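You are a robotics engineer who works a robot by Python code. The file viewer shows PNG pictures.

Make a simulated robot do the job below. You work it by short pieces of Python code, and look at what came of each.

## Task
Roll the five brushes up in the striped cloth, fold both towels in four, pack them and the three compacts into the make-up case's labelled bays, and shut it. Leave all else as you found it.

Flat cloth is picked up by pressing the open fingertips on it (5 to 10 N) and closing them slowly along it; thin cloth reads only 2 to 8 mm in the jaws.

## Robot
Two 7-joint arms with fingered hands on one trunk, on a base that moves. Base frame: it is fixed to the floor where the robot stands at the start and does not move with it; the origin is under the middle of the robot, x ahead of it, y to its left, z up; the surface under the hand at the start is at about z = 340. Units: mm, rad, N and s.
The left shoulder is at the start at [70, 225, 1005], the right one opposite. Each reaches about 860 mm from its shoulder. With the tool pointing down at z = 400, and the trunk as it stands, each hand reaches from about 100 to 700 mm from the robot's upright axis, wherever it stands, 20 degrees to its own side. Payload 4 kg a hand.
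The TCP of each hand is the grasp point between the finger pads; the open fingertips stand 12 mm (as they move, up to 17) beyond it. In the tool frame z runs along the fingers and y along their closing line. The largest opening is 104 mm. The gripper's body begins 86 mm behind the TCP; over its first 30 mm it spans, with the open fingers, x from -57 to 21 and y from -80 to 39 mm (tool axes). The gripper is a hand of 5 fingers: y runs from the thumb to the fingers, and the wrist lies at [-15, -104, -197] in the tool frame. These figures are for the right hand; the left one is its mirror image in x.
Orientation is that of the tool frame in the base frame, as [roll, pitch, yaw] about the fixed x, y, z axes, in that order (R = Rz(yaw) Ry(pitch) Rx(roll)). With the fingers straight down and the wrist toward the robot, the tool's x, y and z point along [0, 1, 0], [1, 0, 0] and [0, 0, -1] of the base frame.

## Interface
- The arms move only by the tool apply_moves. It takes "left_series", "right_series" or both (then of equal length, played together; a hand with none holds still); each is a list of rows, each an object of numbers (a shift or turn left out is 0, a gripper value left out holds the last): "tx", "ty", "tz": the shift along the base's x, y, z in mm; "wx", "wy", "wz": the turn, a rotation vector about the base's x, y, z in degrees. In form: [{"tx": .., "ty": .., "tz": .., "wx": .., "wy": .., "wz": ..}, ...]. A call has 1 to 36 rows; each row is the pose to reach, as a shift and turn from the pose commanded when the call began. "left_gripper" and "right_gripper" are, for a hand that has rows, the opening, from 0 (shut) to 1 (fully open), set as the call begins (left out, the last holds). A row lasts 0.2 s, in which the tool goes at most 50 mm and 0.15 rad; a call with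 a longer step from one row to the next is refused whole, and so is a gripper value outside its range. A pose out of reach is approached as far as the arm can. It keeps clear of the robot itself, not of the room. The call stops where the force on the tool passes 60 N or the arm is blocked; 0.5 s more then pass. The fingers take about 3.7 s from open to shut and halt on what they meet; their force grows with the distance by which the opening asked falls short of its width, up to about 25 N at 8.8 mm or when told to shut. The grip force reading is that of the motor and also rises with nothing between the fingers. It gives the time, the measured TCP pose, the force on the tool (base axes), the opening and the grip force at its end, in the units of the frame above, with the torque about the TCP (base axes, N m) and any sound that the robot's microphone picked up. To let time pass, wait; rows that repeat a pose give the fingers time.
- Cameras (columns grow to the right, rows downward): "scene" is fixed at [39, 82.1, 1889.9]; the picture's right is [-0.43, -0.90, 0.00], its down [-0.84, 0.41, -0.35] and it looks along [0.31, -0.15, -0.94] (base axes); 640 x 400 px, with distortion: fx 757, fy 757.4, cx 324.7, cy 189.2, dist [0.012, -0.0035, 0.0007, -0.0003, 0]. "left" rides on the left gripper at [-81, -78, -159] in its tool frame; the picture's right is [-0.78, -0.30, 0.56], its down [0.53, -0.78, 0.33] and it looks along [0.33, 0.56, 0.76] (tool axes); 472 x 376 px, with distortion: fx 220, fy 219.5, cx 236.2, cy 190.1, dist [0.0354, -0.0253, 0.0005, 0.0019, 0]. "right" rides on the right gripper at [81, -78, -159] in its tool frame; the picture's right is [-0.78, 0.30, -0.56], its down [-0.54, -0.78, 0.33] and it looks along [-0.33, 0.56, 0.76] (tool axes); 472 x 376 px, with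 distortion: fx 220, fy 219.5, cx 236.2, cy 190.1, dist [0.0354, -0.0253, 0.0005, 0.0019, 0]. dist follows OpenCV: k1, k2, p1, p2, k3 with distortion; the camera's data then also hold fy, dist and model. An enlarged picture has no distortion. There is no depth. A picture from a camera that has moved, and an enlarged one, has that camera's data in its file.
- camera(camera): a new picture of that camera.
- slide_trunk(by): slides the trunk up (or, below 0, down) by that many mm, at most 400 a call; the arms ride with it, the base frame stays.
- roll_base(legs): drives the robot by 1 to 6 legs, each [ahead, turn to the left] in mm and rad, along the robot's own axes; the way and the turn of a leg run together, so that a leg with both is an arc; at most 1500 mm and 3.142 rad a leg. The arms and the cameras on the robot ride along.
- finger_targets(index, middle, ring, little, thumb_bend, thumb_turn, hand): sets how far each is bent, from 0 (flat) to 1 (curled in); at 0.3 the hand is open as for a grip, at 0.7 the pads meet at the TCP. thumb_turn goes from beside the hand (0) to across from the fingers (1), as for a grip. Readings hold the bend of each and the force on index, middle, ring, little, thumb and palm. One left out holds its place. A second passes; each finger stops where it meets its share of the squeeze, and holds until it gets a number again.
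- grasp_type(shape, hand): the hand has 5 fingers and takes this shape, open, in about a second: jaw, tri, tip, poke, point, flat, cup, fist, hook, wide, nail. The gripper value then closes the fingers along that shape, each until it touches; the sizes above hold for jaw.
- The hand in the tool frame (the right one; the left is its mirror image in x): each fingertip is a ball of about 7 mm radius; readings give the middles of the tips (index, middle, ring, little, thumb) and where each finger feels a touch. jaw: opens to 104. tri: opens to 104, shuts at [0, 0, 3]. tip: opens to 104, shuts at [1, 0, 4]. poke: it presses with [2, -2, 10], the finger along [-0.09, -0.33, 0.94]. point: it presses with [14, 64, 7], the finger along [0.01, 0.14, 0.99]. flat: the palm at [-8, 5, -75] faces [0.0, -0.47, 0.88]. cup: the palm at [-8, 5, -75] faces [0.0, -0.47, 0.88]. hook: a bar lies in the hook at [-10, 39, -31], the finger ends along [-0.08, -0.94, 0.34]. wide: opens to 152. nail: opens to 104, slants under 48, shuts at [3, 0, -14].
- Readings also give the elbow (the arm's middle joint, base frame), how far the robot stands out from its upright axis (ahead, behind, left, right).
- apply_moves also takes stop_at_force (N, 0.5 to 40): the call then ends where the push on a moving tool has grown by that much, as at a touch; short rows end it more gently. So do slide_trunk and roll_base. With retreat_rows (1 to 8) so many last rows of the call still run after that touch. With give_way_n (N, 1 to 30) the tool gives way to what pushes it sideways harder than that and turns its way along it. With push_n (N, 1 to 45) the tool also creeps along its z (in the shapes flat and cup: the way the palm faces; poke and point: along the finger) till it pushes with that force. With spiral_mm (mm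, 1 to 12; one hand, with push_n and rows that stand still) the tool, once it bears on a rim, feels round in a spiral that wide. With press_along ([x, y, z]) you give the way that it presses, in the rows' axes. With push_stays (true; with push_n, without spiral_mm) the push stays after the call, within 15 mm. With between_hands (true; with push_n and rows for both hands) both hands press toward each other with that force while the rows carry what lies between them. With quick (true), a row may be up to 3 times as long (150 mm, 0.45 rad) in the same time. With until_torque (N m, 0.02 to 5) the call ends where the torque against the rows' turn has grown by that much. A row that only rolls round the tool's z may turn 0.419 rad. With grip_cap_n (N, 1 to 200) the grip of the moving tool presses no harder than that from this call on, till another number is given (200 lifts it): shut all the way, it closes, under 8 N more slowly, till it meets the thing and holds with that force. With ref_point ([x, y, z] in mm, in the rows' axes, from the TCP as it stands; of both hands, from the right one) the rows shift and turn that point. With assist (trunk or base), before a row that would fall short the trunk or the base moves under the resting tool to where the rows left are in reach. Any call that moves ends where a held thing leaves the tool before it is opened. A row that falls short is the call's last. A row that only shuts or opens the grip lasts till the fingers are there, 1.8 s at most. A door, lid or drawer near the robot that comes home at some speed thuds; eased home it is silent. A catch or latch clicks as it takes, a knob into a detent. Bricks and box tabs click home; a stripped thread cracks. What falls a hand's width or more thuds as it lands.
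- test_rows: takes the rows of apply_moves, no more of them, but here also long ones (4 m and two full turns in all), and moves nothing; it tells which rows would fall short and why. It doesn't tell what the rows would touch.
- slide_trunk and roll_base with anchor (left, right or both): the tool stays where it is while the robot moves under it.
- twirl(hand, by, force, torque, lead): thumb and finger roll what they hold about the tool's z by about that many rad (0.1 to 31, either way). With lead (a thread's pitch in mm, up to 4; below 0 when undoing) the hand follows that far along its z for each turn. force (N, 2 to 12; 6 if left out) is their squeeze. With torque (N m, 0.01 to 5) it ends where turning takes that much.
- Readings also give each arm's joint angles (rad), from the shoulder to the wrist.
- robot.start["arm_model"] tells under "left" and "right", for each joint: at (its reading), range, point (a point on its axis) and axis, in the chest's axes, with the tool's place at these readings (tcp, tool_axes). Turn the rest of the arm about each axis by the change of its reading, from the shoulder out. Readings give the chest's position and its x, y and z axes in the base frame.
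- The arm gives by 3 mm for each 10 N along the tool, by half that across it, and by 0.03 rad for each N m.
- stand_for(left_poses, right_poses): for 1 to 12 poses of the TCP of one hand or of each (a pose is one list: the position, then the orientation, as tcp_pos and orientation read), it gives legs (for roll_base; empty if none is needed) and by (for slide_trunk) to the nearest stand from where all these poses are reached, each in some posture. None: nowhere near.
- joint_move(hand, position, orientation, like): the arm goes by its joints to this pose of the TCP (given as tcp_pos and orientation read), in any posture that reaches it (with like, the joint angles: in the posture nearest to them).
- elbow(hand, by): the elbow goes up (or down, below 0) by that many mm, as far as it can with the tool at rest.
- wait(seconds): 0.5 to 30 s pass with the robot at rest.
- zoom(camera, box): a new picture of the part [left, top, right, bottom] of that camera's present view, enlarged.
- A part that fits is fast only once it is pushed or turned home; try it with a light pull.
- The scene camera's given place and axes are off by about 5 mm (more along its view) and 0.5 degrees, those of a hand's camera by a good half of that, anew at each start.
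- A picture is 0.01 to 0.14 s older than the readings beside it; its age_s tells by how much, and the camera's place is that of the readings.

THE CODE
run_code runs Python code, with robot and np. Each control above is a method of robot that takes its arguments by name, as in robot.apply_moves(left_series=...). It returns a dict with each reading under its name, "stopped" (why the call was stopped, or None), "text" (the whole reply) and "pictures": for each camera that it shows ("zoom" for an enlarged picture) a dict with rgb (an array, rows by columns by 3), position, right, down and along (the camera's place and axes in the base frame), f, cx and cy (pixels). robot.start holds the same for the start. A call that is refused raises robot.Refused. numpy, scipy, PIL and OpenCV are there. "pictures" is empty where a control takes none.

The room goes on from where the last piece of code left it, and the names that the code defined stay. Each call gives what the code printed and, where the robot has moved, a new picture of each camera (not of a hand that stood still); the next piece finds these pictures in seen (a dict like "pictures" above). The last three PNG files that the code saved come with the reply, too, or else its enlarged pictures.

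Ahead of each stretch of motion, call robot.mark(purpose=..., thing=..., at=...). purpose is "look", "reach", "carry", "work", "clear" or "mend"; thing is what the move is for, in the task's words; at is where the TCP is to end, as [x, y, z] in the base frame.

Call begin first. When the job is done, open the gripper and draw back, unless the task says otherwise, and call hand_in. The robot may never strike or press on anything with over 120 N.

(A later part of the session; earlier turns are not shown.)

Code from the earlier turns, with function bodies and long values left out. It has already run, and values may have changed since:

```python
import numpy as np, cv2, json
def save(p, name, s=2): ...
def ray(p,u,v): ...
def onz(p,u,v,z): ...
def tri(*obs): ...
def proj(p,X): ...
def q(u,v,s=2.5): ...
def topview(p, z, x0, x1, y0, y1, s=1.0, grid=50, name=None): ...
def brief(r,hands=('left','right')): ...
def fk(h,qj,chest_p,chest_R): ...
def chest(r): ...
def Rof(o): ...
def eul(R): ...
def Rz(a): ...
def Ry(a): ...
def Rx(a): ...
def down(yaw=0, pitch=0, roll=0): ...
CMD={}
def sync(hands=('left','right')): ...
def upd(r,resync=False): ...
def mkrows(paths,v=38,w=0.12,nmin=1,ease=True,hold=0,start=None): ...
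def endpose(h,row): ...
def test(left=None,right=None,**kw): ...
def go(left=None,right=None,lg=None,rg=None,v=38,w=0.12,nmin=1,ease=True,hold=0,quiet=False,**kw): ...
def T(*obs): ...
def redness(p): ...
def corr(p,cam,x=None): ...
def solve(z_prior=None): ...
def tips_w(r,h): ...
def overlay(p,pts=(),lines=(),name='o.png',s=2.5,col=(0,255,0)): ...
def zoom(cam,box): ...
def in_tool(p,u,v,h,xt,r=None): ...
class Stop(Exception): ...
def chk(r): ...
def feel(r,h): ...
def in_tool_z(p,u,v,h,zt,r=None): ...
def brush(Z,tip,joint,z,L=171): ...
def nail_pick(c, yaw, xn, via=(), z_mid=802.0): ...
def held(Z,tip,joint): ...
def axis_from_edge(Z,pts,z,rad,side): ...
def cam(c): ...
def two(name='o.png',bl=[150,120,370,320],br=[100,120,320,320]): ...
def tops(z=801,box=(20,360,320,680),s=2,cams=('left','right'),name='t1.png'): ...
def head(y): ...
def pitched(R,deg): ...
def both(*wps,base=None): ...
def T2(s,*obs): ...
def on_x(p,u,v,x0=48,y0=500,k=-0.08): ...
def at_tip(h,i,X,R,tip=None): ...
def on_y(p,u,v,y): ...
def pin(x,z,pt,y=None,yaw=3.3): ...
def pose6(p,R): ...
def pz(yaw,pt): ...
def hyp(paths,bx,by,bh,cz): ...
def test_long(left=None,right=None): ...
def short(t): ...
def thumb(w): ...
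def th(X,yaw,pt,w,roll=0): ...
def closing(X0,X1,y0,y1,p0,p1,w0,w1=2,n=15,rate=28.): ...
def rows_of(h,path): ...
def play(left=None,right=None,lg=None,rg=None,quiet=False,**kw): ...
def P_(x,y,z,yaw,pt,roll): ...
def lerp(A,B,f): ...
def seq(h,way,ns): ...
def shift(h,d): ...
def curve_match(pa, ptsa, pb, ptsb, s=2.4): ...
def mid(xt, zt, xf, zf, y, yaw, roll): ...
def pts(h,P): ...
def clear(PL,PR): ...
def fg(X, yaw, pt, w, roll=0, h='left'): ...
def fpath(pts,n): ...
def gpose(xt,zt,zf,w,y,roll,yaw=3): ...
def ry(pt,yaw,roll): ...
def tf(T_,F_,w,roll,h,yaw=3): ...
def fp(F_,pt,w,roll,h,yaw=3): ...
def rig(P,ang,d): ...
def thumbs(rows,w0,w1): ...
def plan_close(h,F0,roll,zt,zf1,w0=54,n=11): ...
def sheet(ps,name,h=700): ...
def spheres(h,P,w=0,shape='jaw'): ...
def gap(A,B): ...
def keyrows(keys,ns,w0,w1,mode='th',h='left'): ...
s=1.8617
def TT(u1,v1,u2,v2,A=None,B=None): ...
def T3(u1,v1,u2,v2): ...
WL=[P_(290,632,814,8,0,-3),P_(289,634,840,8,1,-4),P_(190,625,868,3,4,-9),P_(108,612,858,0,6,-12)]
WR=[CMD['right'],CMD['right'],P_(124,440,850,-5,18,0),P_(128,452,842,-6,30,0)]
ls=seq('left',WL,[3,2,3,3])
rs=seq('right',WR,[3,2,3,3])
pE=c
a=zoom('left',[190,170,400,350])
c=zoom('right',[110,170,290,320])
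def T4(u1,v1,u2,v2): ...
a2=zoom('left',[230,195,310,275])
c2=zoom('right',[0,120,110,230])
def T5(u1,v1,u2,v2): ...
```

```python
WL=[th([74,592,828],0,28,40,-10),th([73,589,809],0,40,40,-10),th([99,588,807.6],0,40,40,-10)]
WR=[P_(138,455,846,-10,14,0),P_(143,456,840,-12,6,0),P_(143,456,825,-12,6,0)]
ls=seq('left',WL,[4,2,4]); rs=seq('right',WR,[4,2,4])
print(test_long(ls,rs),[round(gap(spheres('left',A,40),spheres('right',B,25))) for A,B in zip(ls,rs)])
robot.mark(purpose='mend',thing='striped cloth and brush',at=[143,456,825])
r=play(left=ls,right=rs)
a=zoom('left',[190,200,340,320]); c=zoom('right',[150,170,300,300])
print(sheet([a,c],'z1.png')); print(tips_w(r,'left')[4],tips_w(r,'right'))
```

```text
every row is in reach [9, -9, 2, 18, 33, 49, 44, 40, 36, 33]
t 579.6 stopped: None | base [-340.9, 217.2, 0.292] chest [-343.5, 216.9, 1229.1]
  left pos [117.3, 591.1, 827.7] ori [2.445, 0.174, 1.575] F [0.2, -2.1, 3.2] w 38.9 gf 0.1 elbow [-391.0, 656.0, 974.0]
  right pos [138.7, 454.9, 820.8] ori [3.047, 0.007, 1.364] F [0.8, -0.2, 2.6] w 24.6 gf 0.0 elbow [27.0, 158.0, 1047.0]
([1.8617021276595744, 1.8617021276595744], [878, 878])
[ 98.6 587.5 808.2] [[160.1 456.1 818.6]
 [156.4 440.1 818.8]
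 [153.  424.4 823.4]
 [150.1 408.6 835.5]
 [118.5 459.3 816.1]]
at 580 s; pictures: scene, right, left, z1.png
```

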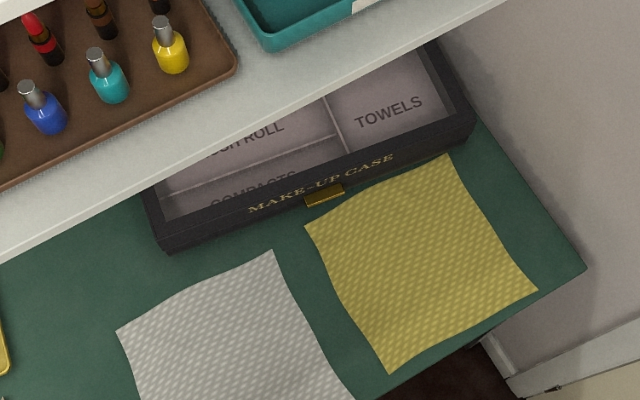

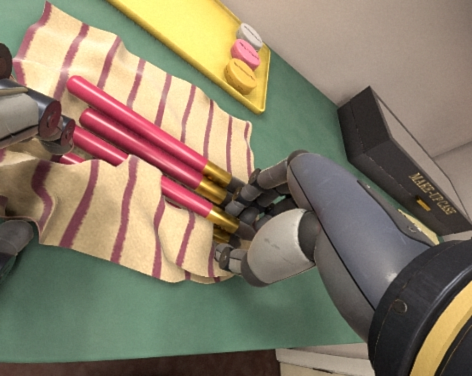

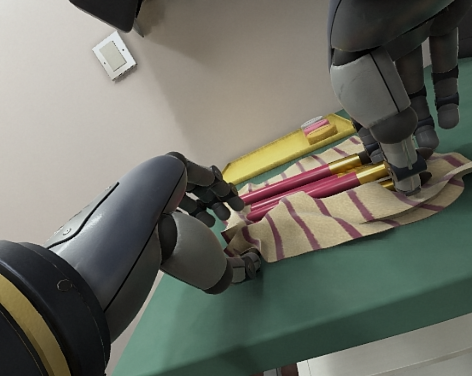

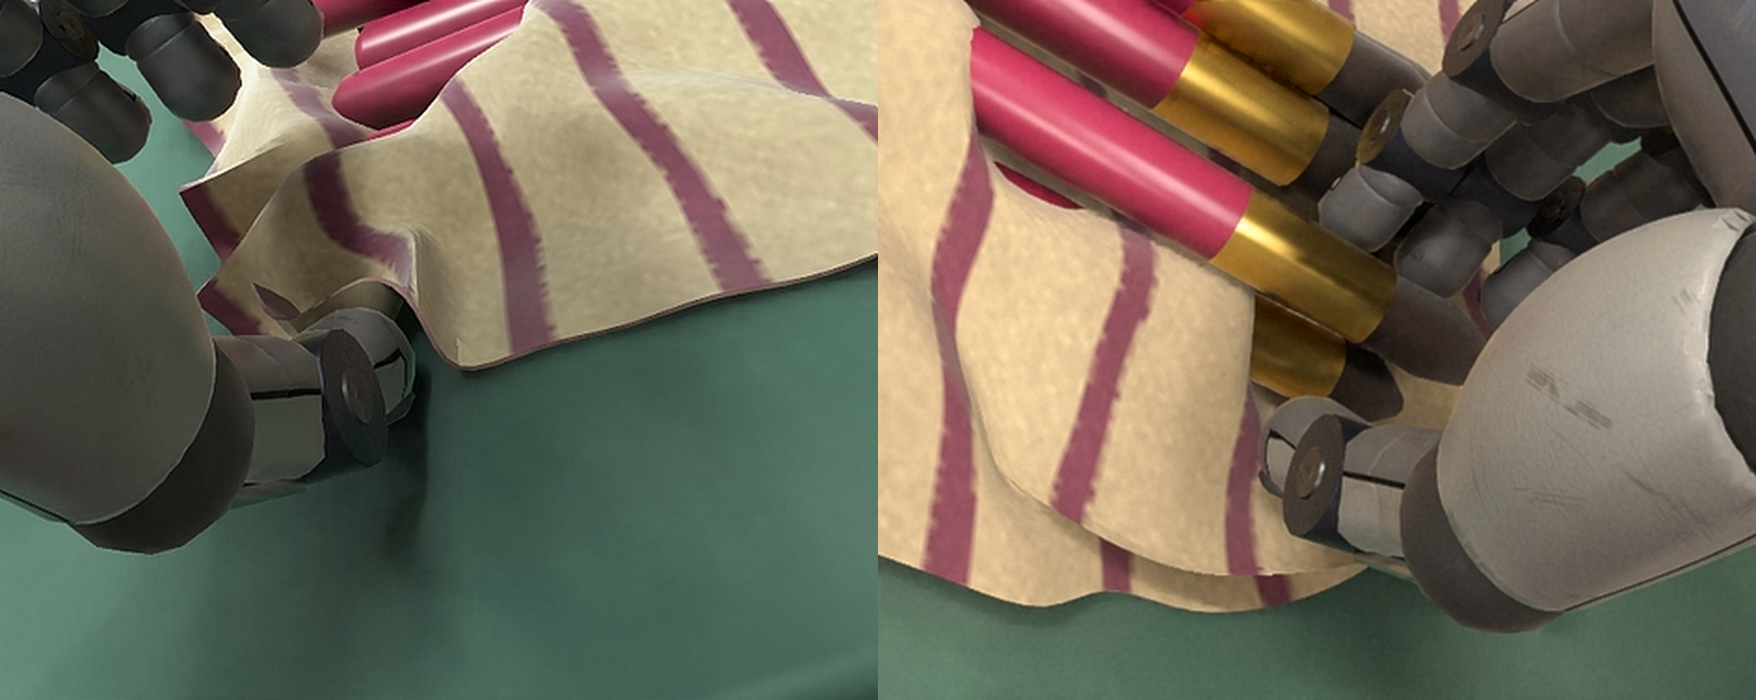

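```python
sync(['right'])
def safe(ls,rs,wl=20,wr=20,lim=3):
    ls=ls or [CMD['left']]*len(rs); rs=rs or [CMD['right']]*len(ls)
    g=[round(gap(spheres('left',A,wl),spheres('right',B,wr))) for A,B in zip(ls,rs)]
    assert min(g)>=lim, g
    return min(g)
rl,wl=keyrows([([99,588,807.6],0,40,-10),([106,588,809],0,40,-10),([107,588,818],0,40,-10)],[2,2],39,39)
rs=seq('right',[P_(143,455,824.5,-12,6,0)],[4]); print(safe(rl,rs,40,25))
r=play(left=rl,right=rs,quiet=True)
rl,wl=keyrows([([107,588,818],0,40,-10),([105,588,820],0,40,-10)],[9],39,1)
print(safe(rl,None))
r=play(left=rl,right=[CMD['right']]*9,lg=0,rg=0,grip_cap_n=16)
feel(r,'right')
a=zoom('left',[170,180,340,320]); c=zoom('right',[130,160,300,300])
print(sheet([a,c],'z1.png'))
```

```text
26
27
t 583.3 stopped: None | base [-340.9, 217.2, 0.292] chest [-343.2, 217.0, 1229.0]
  left pos [110.0, 589.0, 827.1] ori [2.443, 0.175, 1.574] F [2.6, -3.0, -0.6] w 0.0 gf 11.5 elbow [-398.0, 653.0, 973.0]
  right pos [143.4, 455.0, 824.2] ori [3.037, 0.0, 1.365] F [-2.2, -1.0, 1.4] w 4.8 gf 16.0 elbow [29.0, 157.0, 1048.0]
  forces [8.9, 3.8, 2.3, 0.0, 15.0, 0.0] touch [[6.0, 4.4, 4.0], [-11.0, 4.3, 2.6], [-24.9, 0.6, 0.6], None, [0.0, -8.2, 2.9]] w 4.8 gf 16.0
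([1.8617021276595744, 1.8617021276595744], [878, 878])
at 583 s; pictures: scene, right, left, z1.png
```

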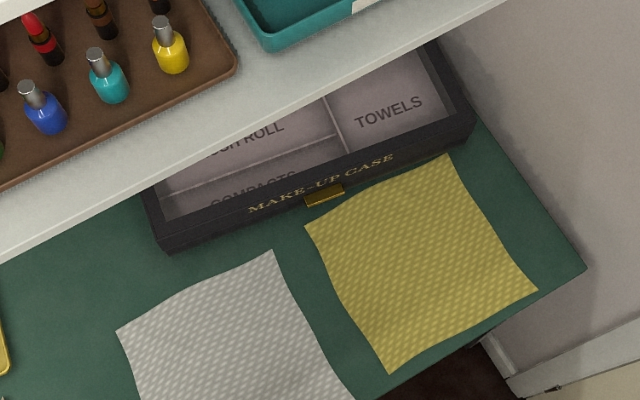

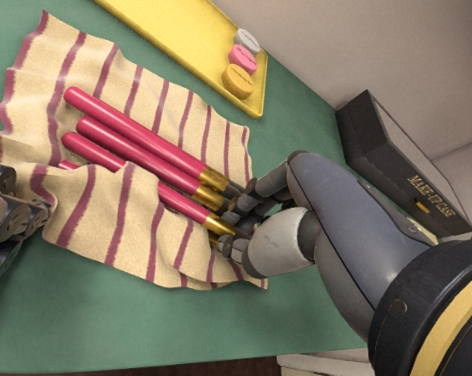

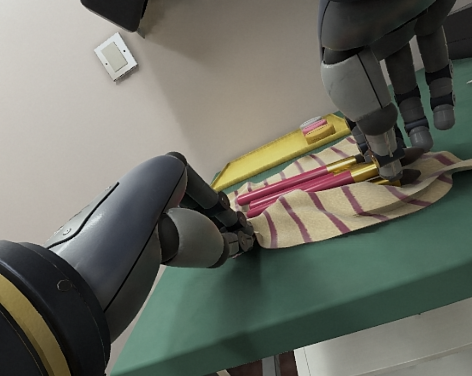

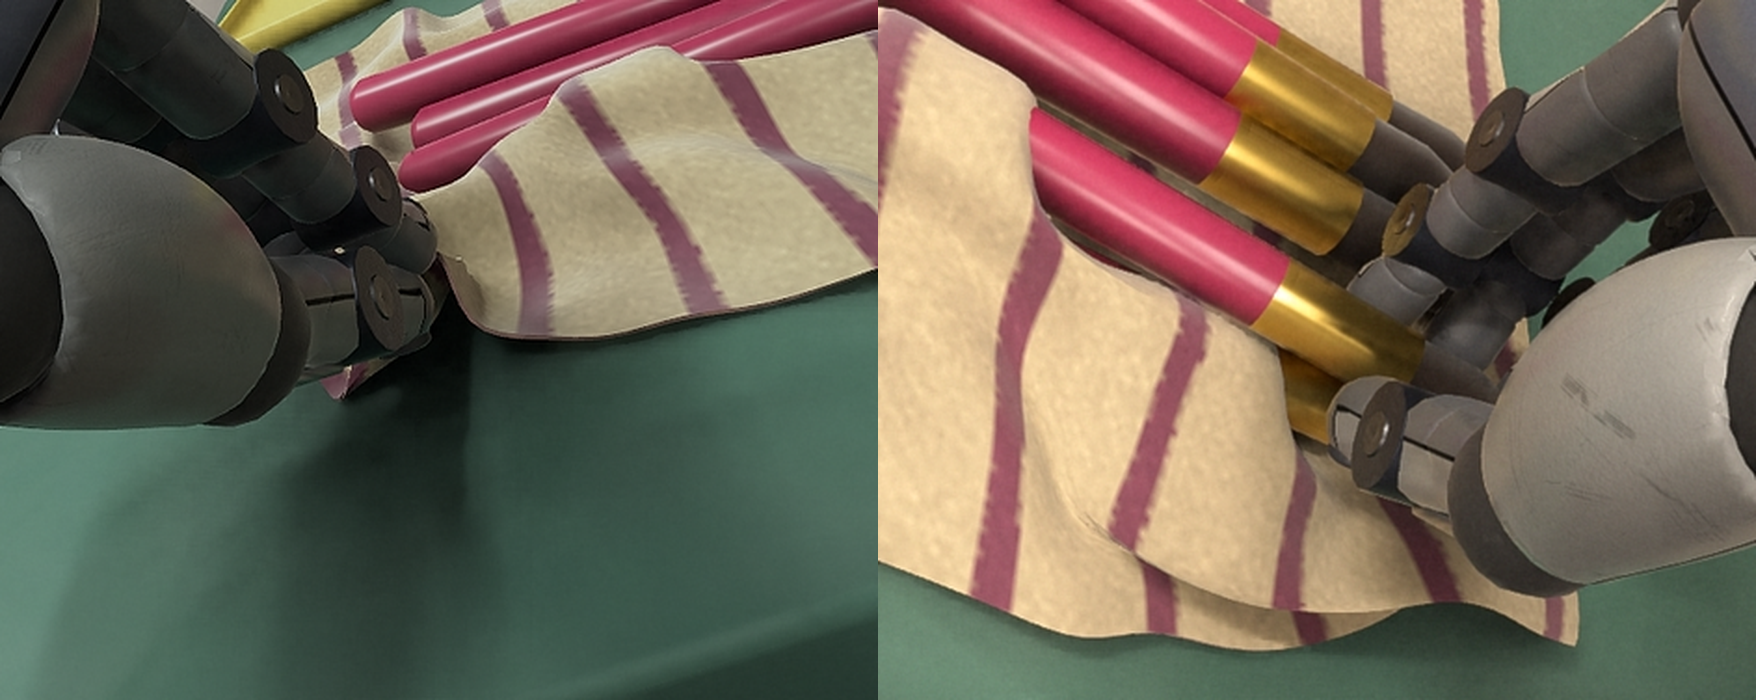

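```python
L0=CMD['left'];R0=CMD['right']; dC=np.array([-0.2,-0.977,0.07])
ls=seq('left',[(L0[0]+[-5,16,-2],L0[1]),(L0[0]+[-6,20,-2],L0[1])],[3,5]); rs=seq('right',[(R0[0]+8*dC,R0[1]),(R0[0]+50*dC,R0[1])],[3,5]); print(safe(ls,rs,0,5))
r=play(left=ls,right=rs)
feel(r,'right')
a=zoom('left',[200,130,440,300]); c=zoom('right',[20,90,280,300])
print(sheet([a,c],'z1.png'))
```

```text
39
t 588.0 stopped: None | base [-340.9, 217.2, 0.292] chest [-343.1, 216.9, 1229.4]
  left pos [103.7, 609.5, 824.8] ori [2.443, 0.174, 1.575] F [3.5, -4.7, 0.5] w 0.0 gf 15.9 elbow [-405.0, 658.0, 979.0]
  right pos [133.7, 405.2, 827.7] ori [3.035, -0.002, 1.365] F [1.3, 0.9, 0.9] w 5.1 gf 15.9 elbow [45.0, 108.0, 1041.0]
  forces [9.6, 3.5, 2.3, 0.0, 15.2, 0.0] touch [[6.5, 4.8, 4.2], [-11.2, 4.3, 2.6], [-25.4, 0.9, 0.1], None, [0.3, -7.9, 2.7]] w 5.1 gf 15.9
([1.8617021276595744, 1.8617021276595744], [878, 878])
at 588 s; pictures: scene, right, left, z1.png
```

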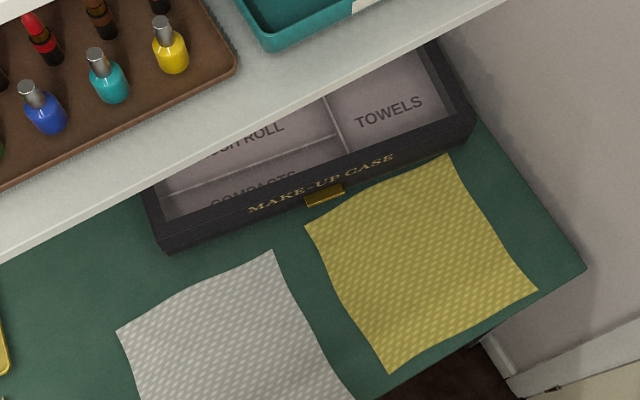

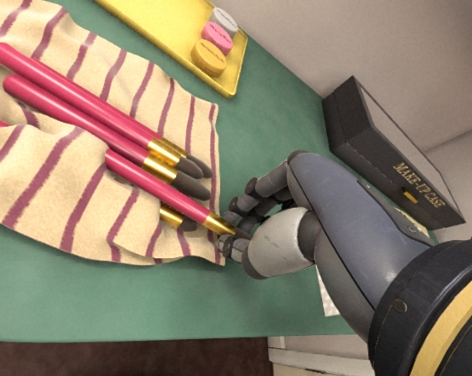

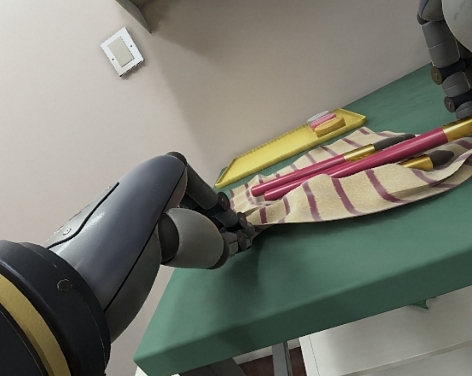

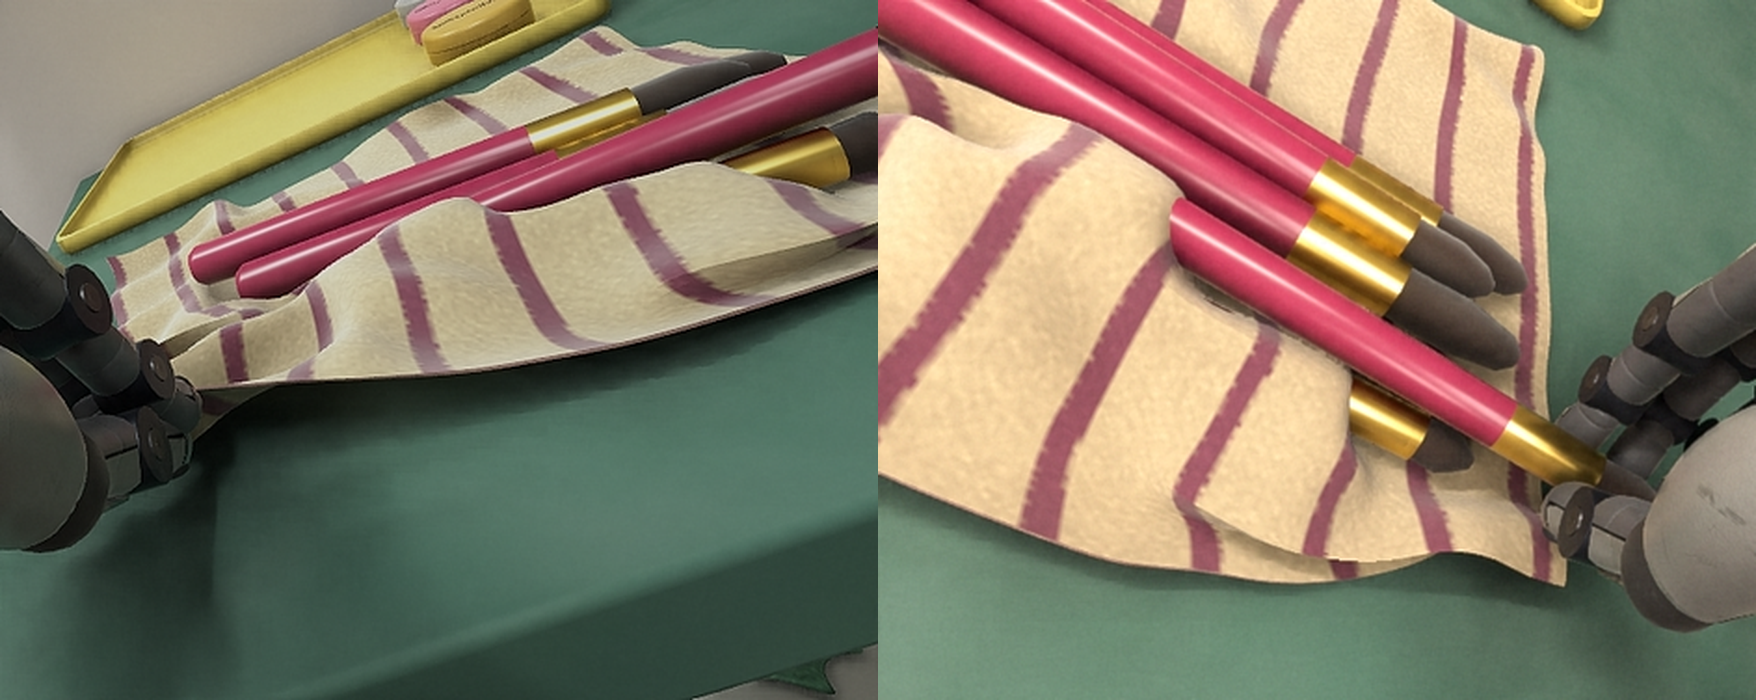

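```python
R0=CMD['right']
rs=seq('right',[(R0[0]+42*dC,R0[1]),(R0[0]+48*dC+[8,0,24],R0[1])],[4,2]); print(safe(None,rs,0,5))
r=play(right=rs)
feel(r,'right')
a=zoom('left',[200,100,472,300]); c=zoom('right',[0,60,280,300])
print(sheet([a,c],'z1.png'))
tops(809,(50,340,340,680),2.5)
```

```text
93
t 592.4 stopped: None | base [-340.9, 217.2, 0.292] chest [-343.0, 216.8, 1229.4]
  right pos [132.1, 359.4, 855.1] ori [3.037, 0.0, 1.365] F [-2.4, -0.7, 0.1] w 5.1 gf 16.4 elbow [58.0, 64.0, 1044.0]
  forces [9.6, 3.1, 2.8, 0.0, 15.2, 0.0] touch [[6.1, 5.5, 3.2], [-9.5, 3.7, 3.3], [-24.6, 0.0, -1.1], None, [-0.2, -8.3, 3.0]] w 5.1 gf 16.4
([1.8617021276595744, 1.8617021276595744], [878, 878])
at 593 s; pictures: scene, right, z1.png, t1.png
```

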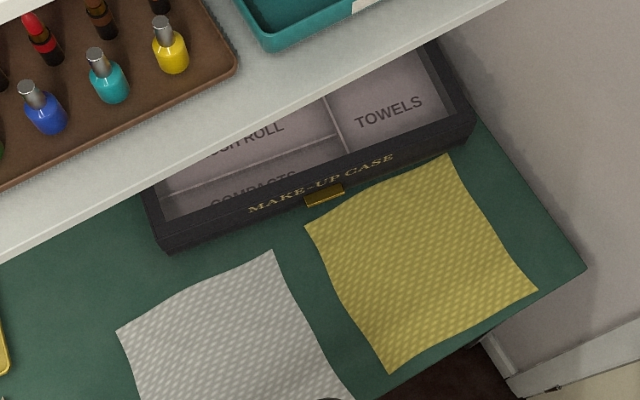

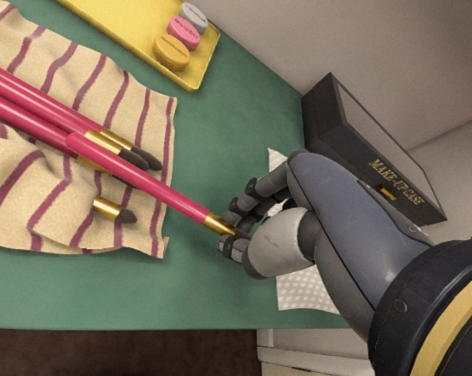

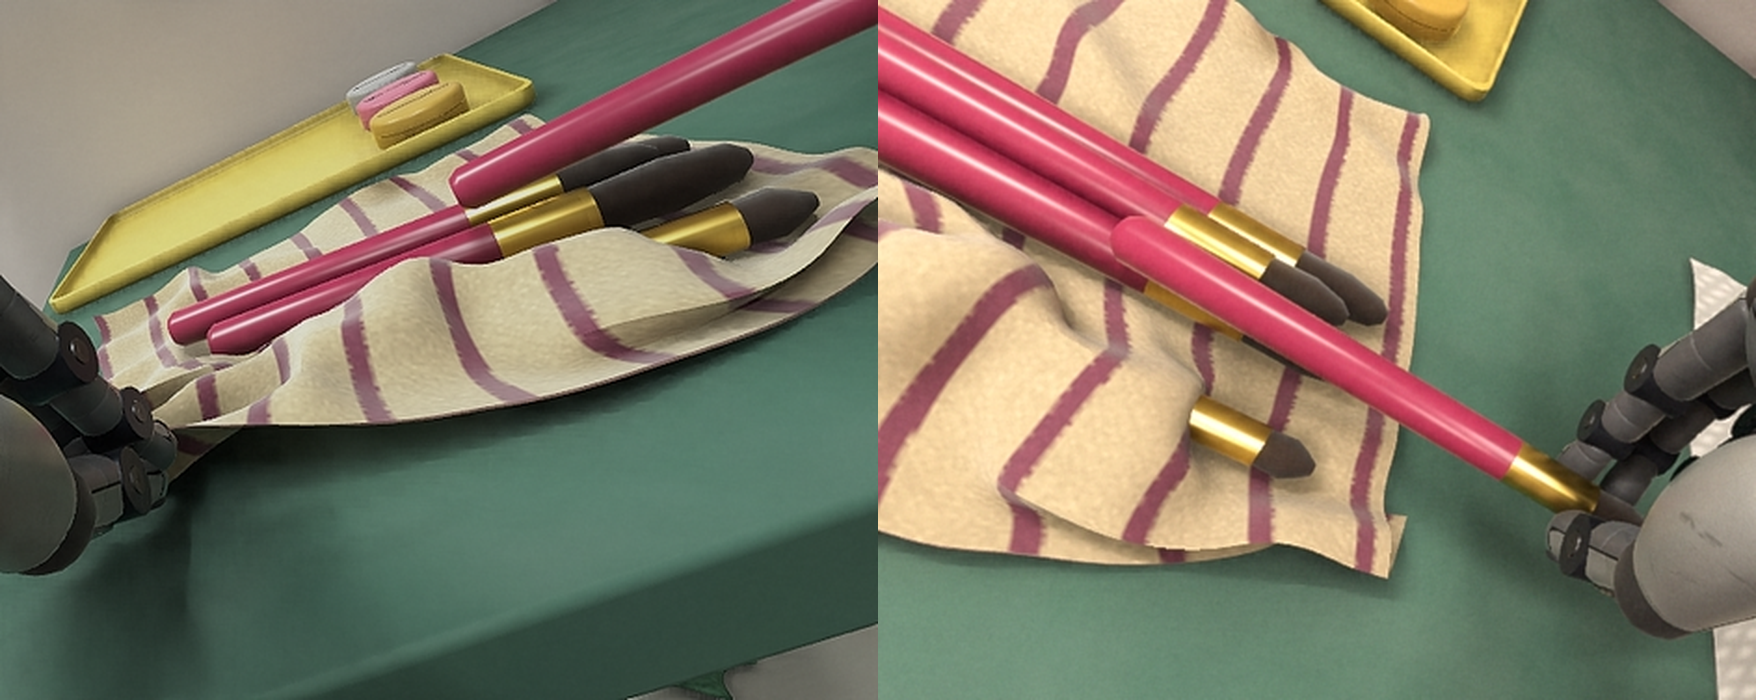

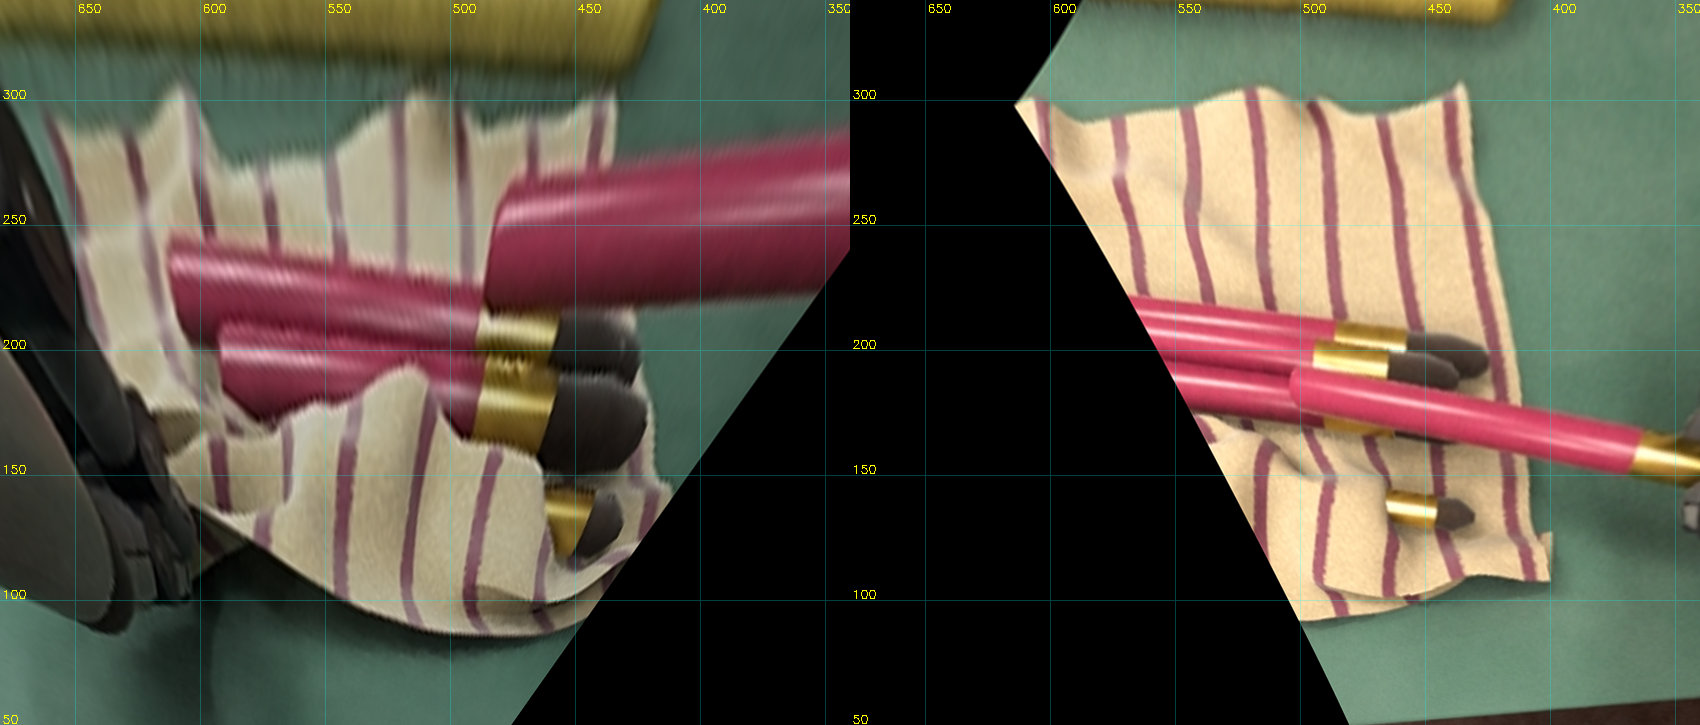

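```python
print('D jun',T3(470,215,1172,217)); print('D fer end',T3(560,184,1266,270)); print('A tip',T3(688,143,1383,312)); print('C end',T3(455,187,1117,235))
print('E fer end',T3(745,222,1262,448)); print('E tip',T3(818,203,1314,462))
print('A jun',onz(c,*q(1213-878,216,s),811).round(1),'A fer end',onz(c,*q(1298-878,260,s),811).round(1))
print('D end',[onz(a,*q(172,328,s),z).round(1) for z in (815,820,825)],'B end',onz(a,*q(210,338,s),811).round(1),'B jun',onz(a,*q(497,241,s),812).round(1))
print('C jun',onz(c,*q(1515-878,462,s),850).round(1))
```

```text
D jun (array([192.1, 491.6, 815.6]), [1.0, 1.0])
D fer end (array([189.4, 463.7, 814. ]), [0.7, 0.7])
A tip (array([197.6, 424. , 806.7]), [1.5, 1.5])
C end (array([166.4, 496.6, 835.1]), [0.1, 0.1])
E fer end (array([135.4, 444.1, 806. ]), [1.0, 1.0])
E tip (array([136.9, 428.3, 803. ]), [1.5, 1.5])
A jun [202.9 484.4 811. ] A fer end [200.9 457.2 811. ]
D end [array([208.6, 605.7, 815. ]), array([194.6, 602.2, 820. ]), array([180.7, 598.7, 825. ])] B end [192.1 590.3 811. ] B jun [169.9 490.3 812. ]
C jun [137.  384.1 850. ]
at 593 s; pictures: none, as the robot has not moved
```

```python
W=[P_(160,420,862,-8,6,4),P_(186,465,852,-4.5,6,7)]
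rs=seq('right',W,[3,3]); print(safe(None,rs,0,5))
robot.mark(purpose='mend',thing='brush',at=[190,465,830])
r=play(right=rs)
a=zoom('left',[220,110,440,260]); c=zoom('right',[50,110,290,310])
print(sheet([a,c],'z1.png'))
tops(810,(100,280,390,660),3,cams=('right',))
```

```text
94
t 595.0 stopped: None | base [-340.9, 217.2, 0.292] chest [-343.0, 217.2, 1230.3]
  right pos [187.0, 465.2, 851.2] ori [3.041, -0.123, 1.492] F [-1.8, -2.4, 1.8] w 5.1 gf 16.3 elbow [51.0, 128.0, 1061.0]
([1.8617021276595744, 1.8617021276595744], [878, 878])
at 596 s; pictures: scene, right, z1.png, t1.png
```

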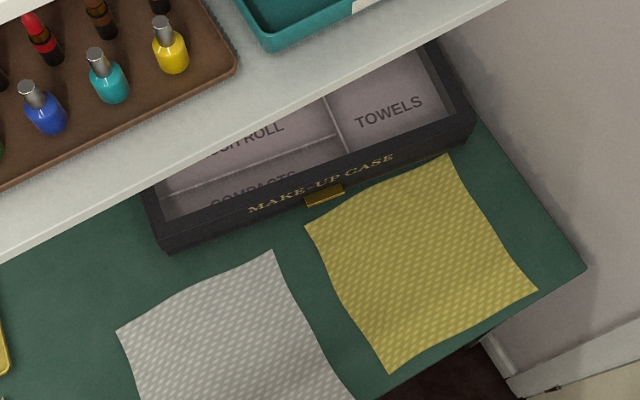

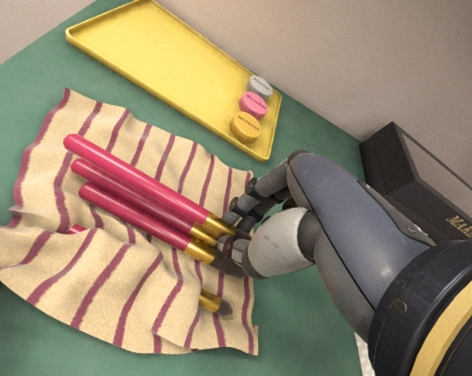

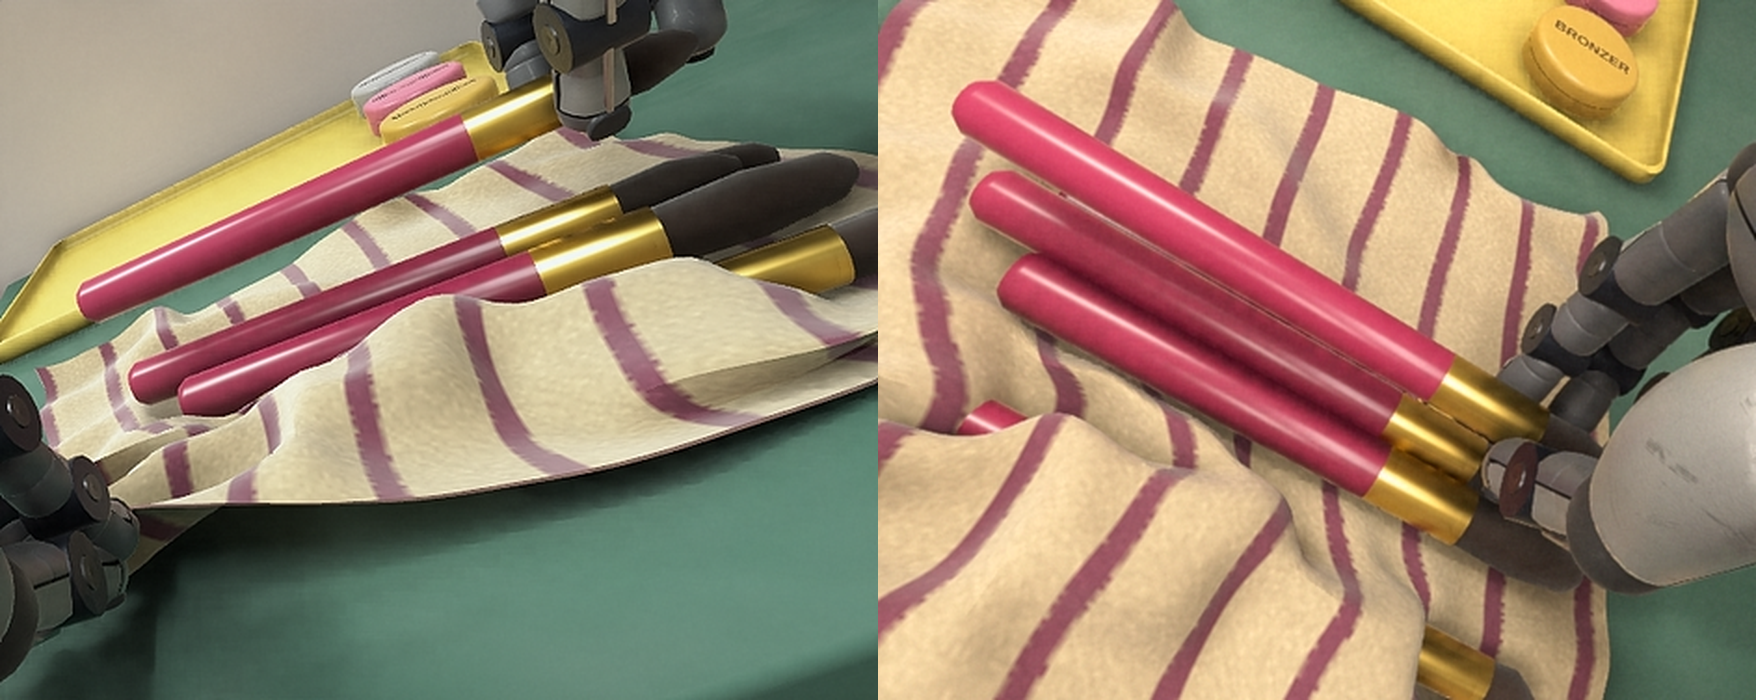

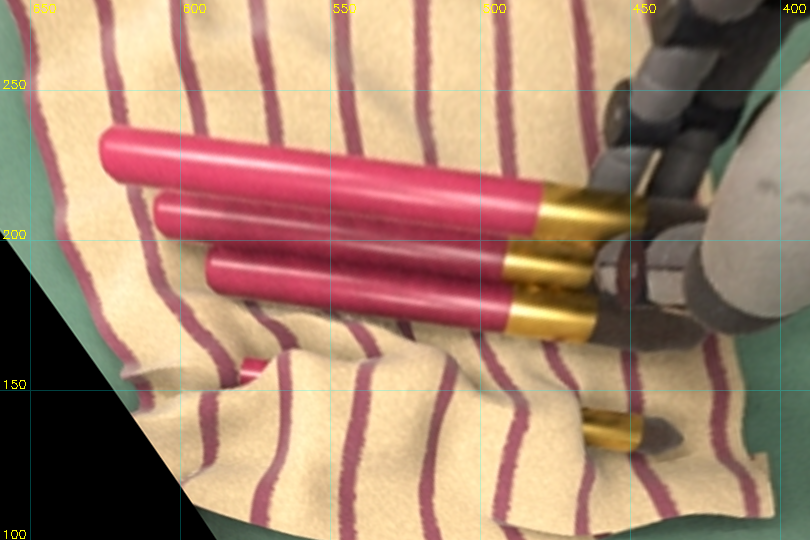

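```python
for nm,v in {'C end':(82,303,962,103),'C jun':(470,135,1442,378),'D end':(135,385,980,192),'D jun':(502,247,1392,415),'B end':(185,398,1008,280),'B jun':(540,272,1378,472)}.items(): print(nm,T3(*v))
```

```text
C end (array([204.1, 606.8, 847.8]), [0.1, 0.1])
C jun (array([189.5, 490.1, 847.2]), [0.2, 0.2])
D end (array([204.2, 604.8, 815.7]), [0.2, 0.2])
D jun (array([191.6, 492.1, 814.2]), [0.2, 0.2])
B end (array([187.9, 589.1, 811.3]), [0.4, 0.4])
B jun (array([177. , 489.1, 809.2]), [0.7, 0.7])
at 596 s; pictures: none, as the robot has not moved
```

```python
W=[P_(194.5,465,840,-3.8,6,7),P_(194.7,465,830.5,-3.8,6,7)]
rs=seq('right',W,[2,3])
r=play(right=rs,quiet=True); print(r['right_contact_force'],r['right_tcp_pos'])
r=play(right=[CMD['right']]*3,rg=24/104,quiet=True)
W=[P_(194,465,850,-4,5,6),P_(150,452,850,-6,2,2),P_(136,452,836,-7,1,0)]
rs=seq('right',W,[2,3,2]); print(safe(None,rs,0,25))
robot.mark(purpose='mend',thing='brush',at=[136,452,812])
r=play(right=rs)
a=zoom('left',[220,110,472,270]); c=zoom('right',[50,90,290,300])
print(sheet([a,c],'z1.png'))
```

```text
[1.0, -1.3, 2.2] [195.4, 464.9, 830.1]
70
t 603.2 stopped: None | base [-340.9, 217.2, 0.292] chest [-343.2, 217.1, 1229.3]
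  right pos [136.6, 451.6, 835.7] ori [3.122, -0.004, 1.447] F [1.6, -2.3, 2.5] w 23.1 gf 0.1 elbow [41.0, 140.0, 1054.0]
([1.8617021276595744, 1.8617021276595744], [878, 878])
at 603 s; pictures: scene, right, z1.png
```

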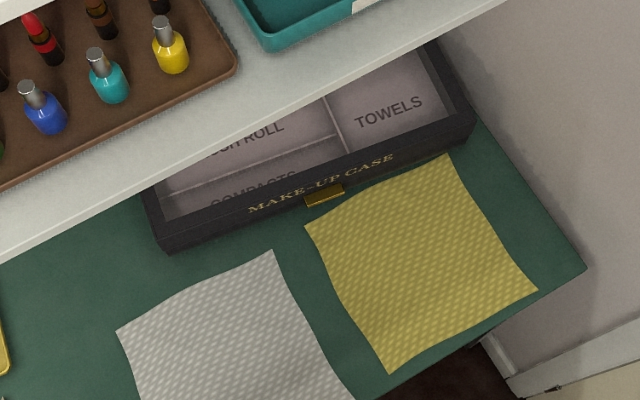

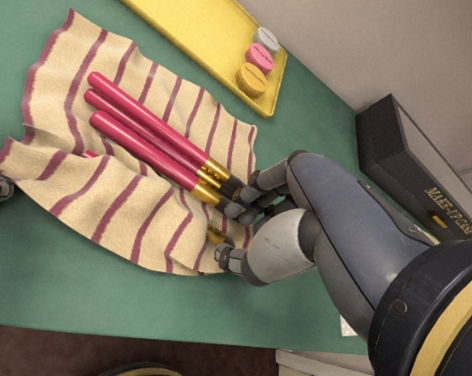

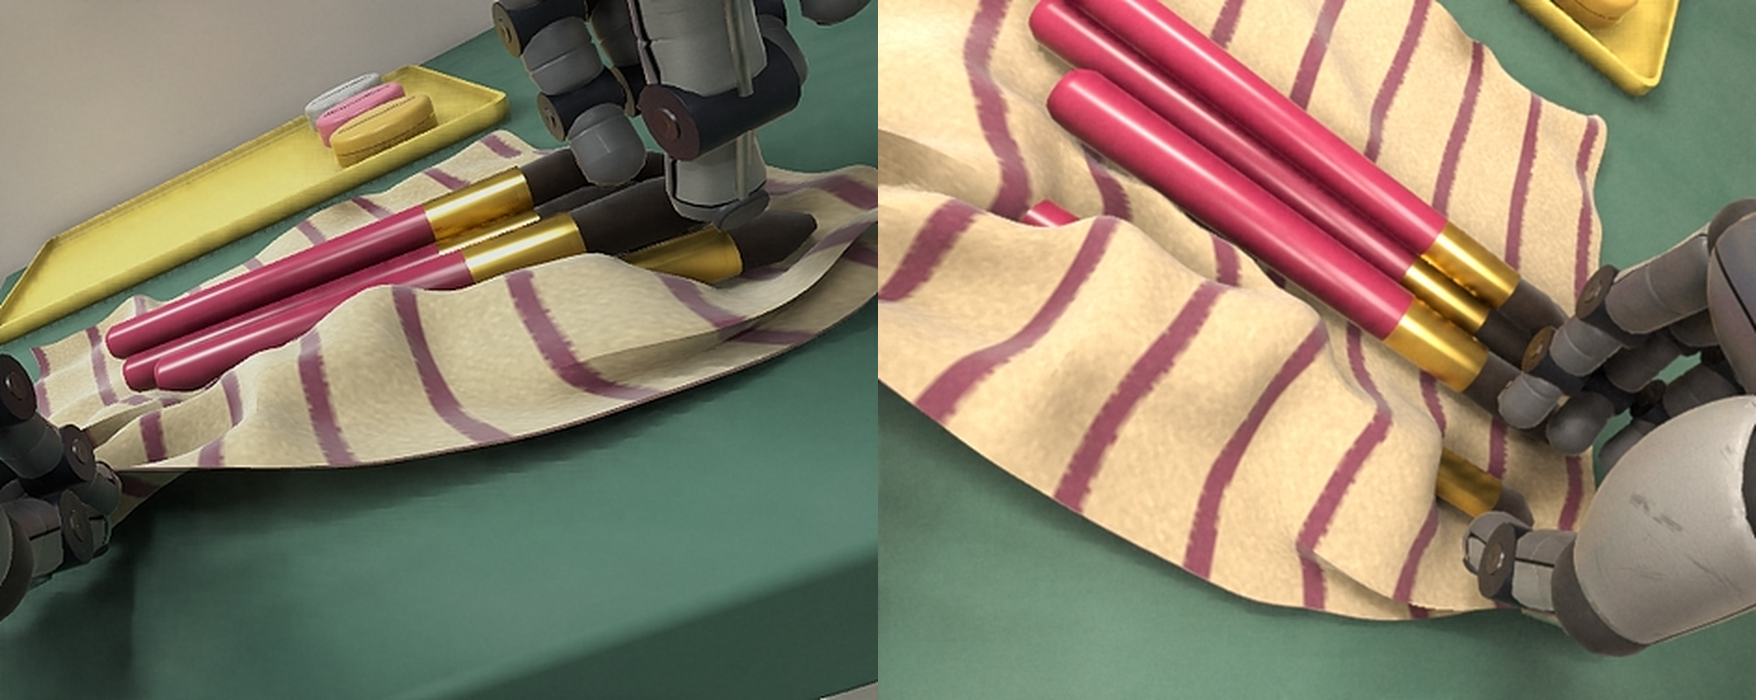

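```python
print(T3(738,248,1492,503), onz(c,*q(1440-878,470,s),808).round(1), onz(c,*q(1492-878,503,s),808).round(1), onz(c,*q(1042-878,212,s),808).round(1))
```

```text
(array([135.6, 443.4, 804.7]), [0.7, 0.7]) [137.5 464.2 808. ] [134.4 446.  808. ] [157.6 577.9 808. ]
at 603 s; pictures: none, as the robot has not moved
```

```python
rs=seq('right',[P_(135.3,452,822,-9,2,0),P_(135.3,452,812.8,-9,2,0)],[2,2])
r=play(right=rs,rg=19/104); print(tips_w(r,'right'))
r=play(right=[CMD['right']]*3,rg=0,grip_cap_n=16); feel(r,'right')
c=zoom('right',[150,170,300,300]); save(c,'z1.png',1.6)
```

```text
t 607.1 stopped: None | base [-340.9, 217.2, 0.292] chest [-344.2, 216.7, 1229.4]
  right pos [135.5, 452.0, 815.4] ori [3.103, 0.0, 1.417] F [-0.9, -1.2, 8.2] w 19.4 gf 0.0 elbow [32.0, 146.0, 1045.0]
[[151.9 455.7 812.3]
 [149.  439.2 813.4]
 [148.2 421.8 815.6]
 [146.7 406.5 828.7]
 [118.4 455.2 811.7]]
t 608.6 stopped: None | base [-340.9, 217.2, 0.292] chest [-343.8, 216.7, 1229.3]
  right pos [135.5, 452.0, 815.0] ori [3.107, 0.0, 1.417] F [-0.7, -2.2, 6.7] w 5.5 gf 4.8 elbow [32.0, 146.0, 1045.0]
  forces [3.2, 1.8, 0.0, 0.0, 6.0, 0.0] touch [[6.6, 4.7, 5.2], [-10.7, 3.4, 5.1], None, None, [-0.1, -6.8, 6.1]] w 5.5 gf 4.8
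at 609 s; pictures: scene, right, z1.png
```

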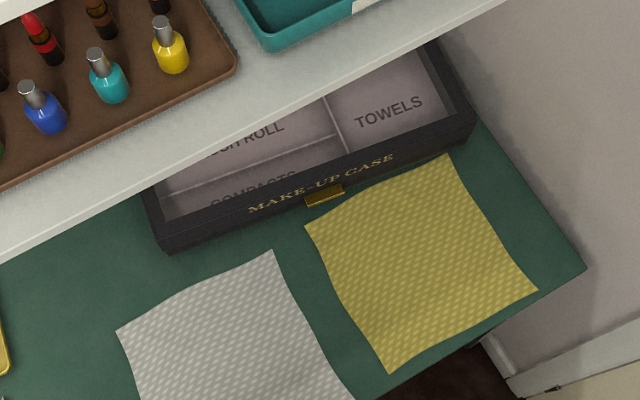

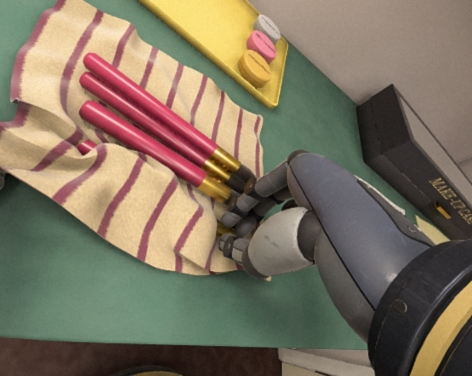

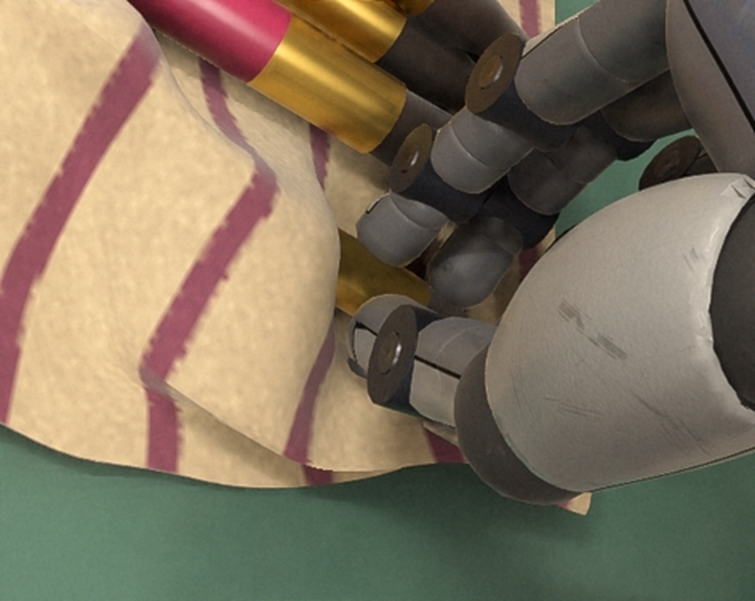

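```python
dE=np.array([-0.168,-0.985,0.04]); R0=CMD['right']; B0=R0[0]+[0,0,3.5]
rs=[(B0,R0[1])]+[(B0+d*dE,R0[1]) for d in (3,8,15,23,32,40)]
r=play(right=rs); feel(r,'right')
a=zoom('left',[220,110,472,270]); c=zoom('right',[50,110,290,310])
print(sheet([a,c],'z1.png'))
```

```text
t 610.6 stopped: None | base [-340.9, 217.2, 0.292] chest [-343.3, 216.7, 1229.0]
  right pos [130.1, 412.2, 819.4] ori [3.105, 0.0, 1.417] F [0.5, -0.5, 5.5] w 3.3 gf 5.1 elbow [46.0, 106.0, 1041.0]
  forces [3.2, 0.7, 0.0, 0.0, 2.9, 0.0] touch [[6.6, 1.8, 7.2], [-6.8, 5.7, 10.3], None, None, [1.3, -3.7, 6.8]] w 3.3 gf 5.1
([1.8617021276595744, 1.8617021276595744], [878, 878])
at 611 s; pictures: scene, right, z1.png
```

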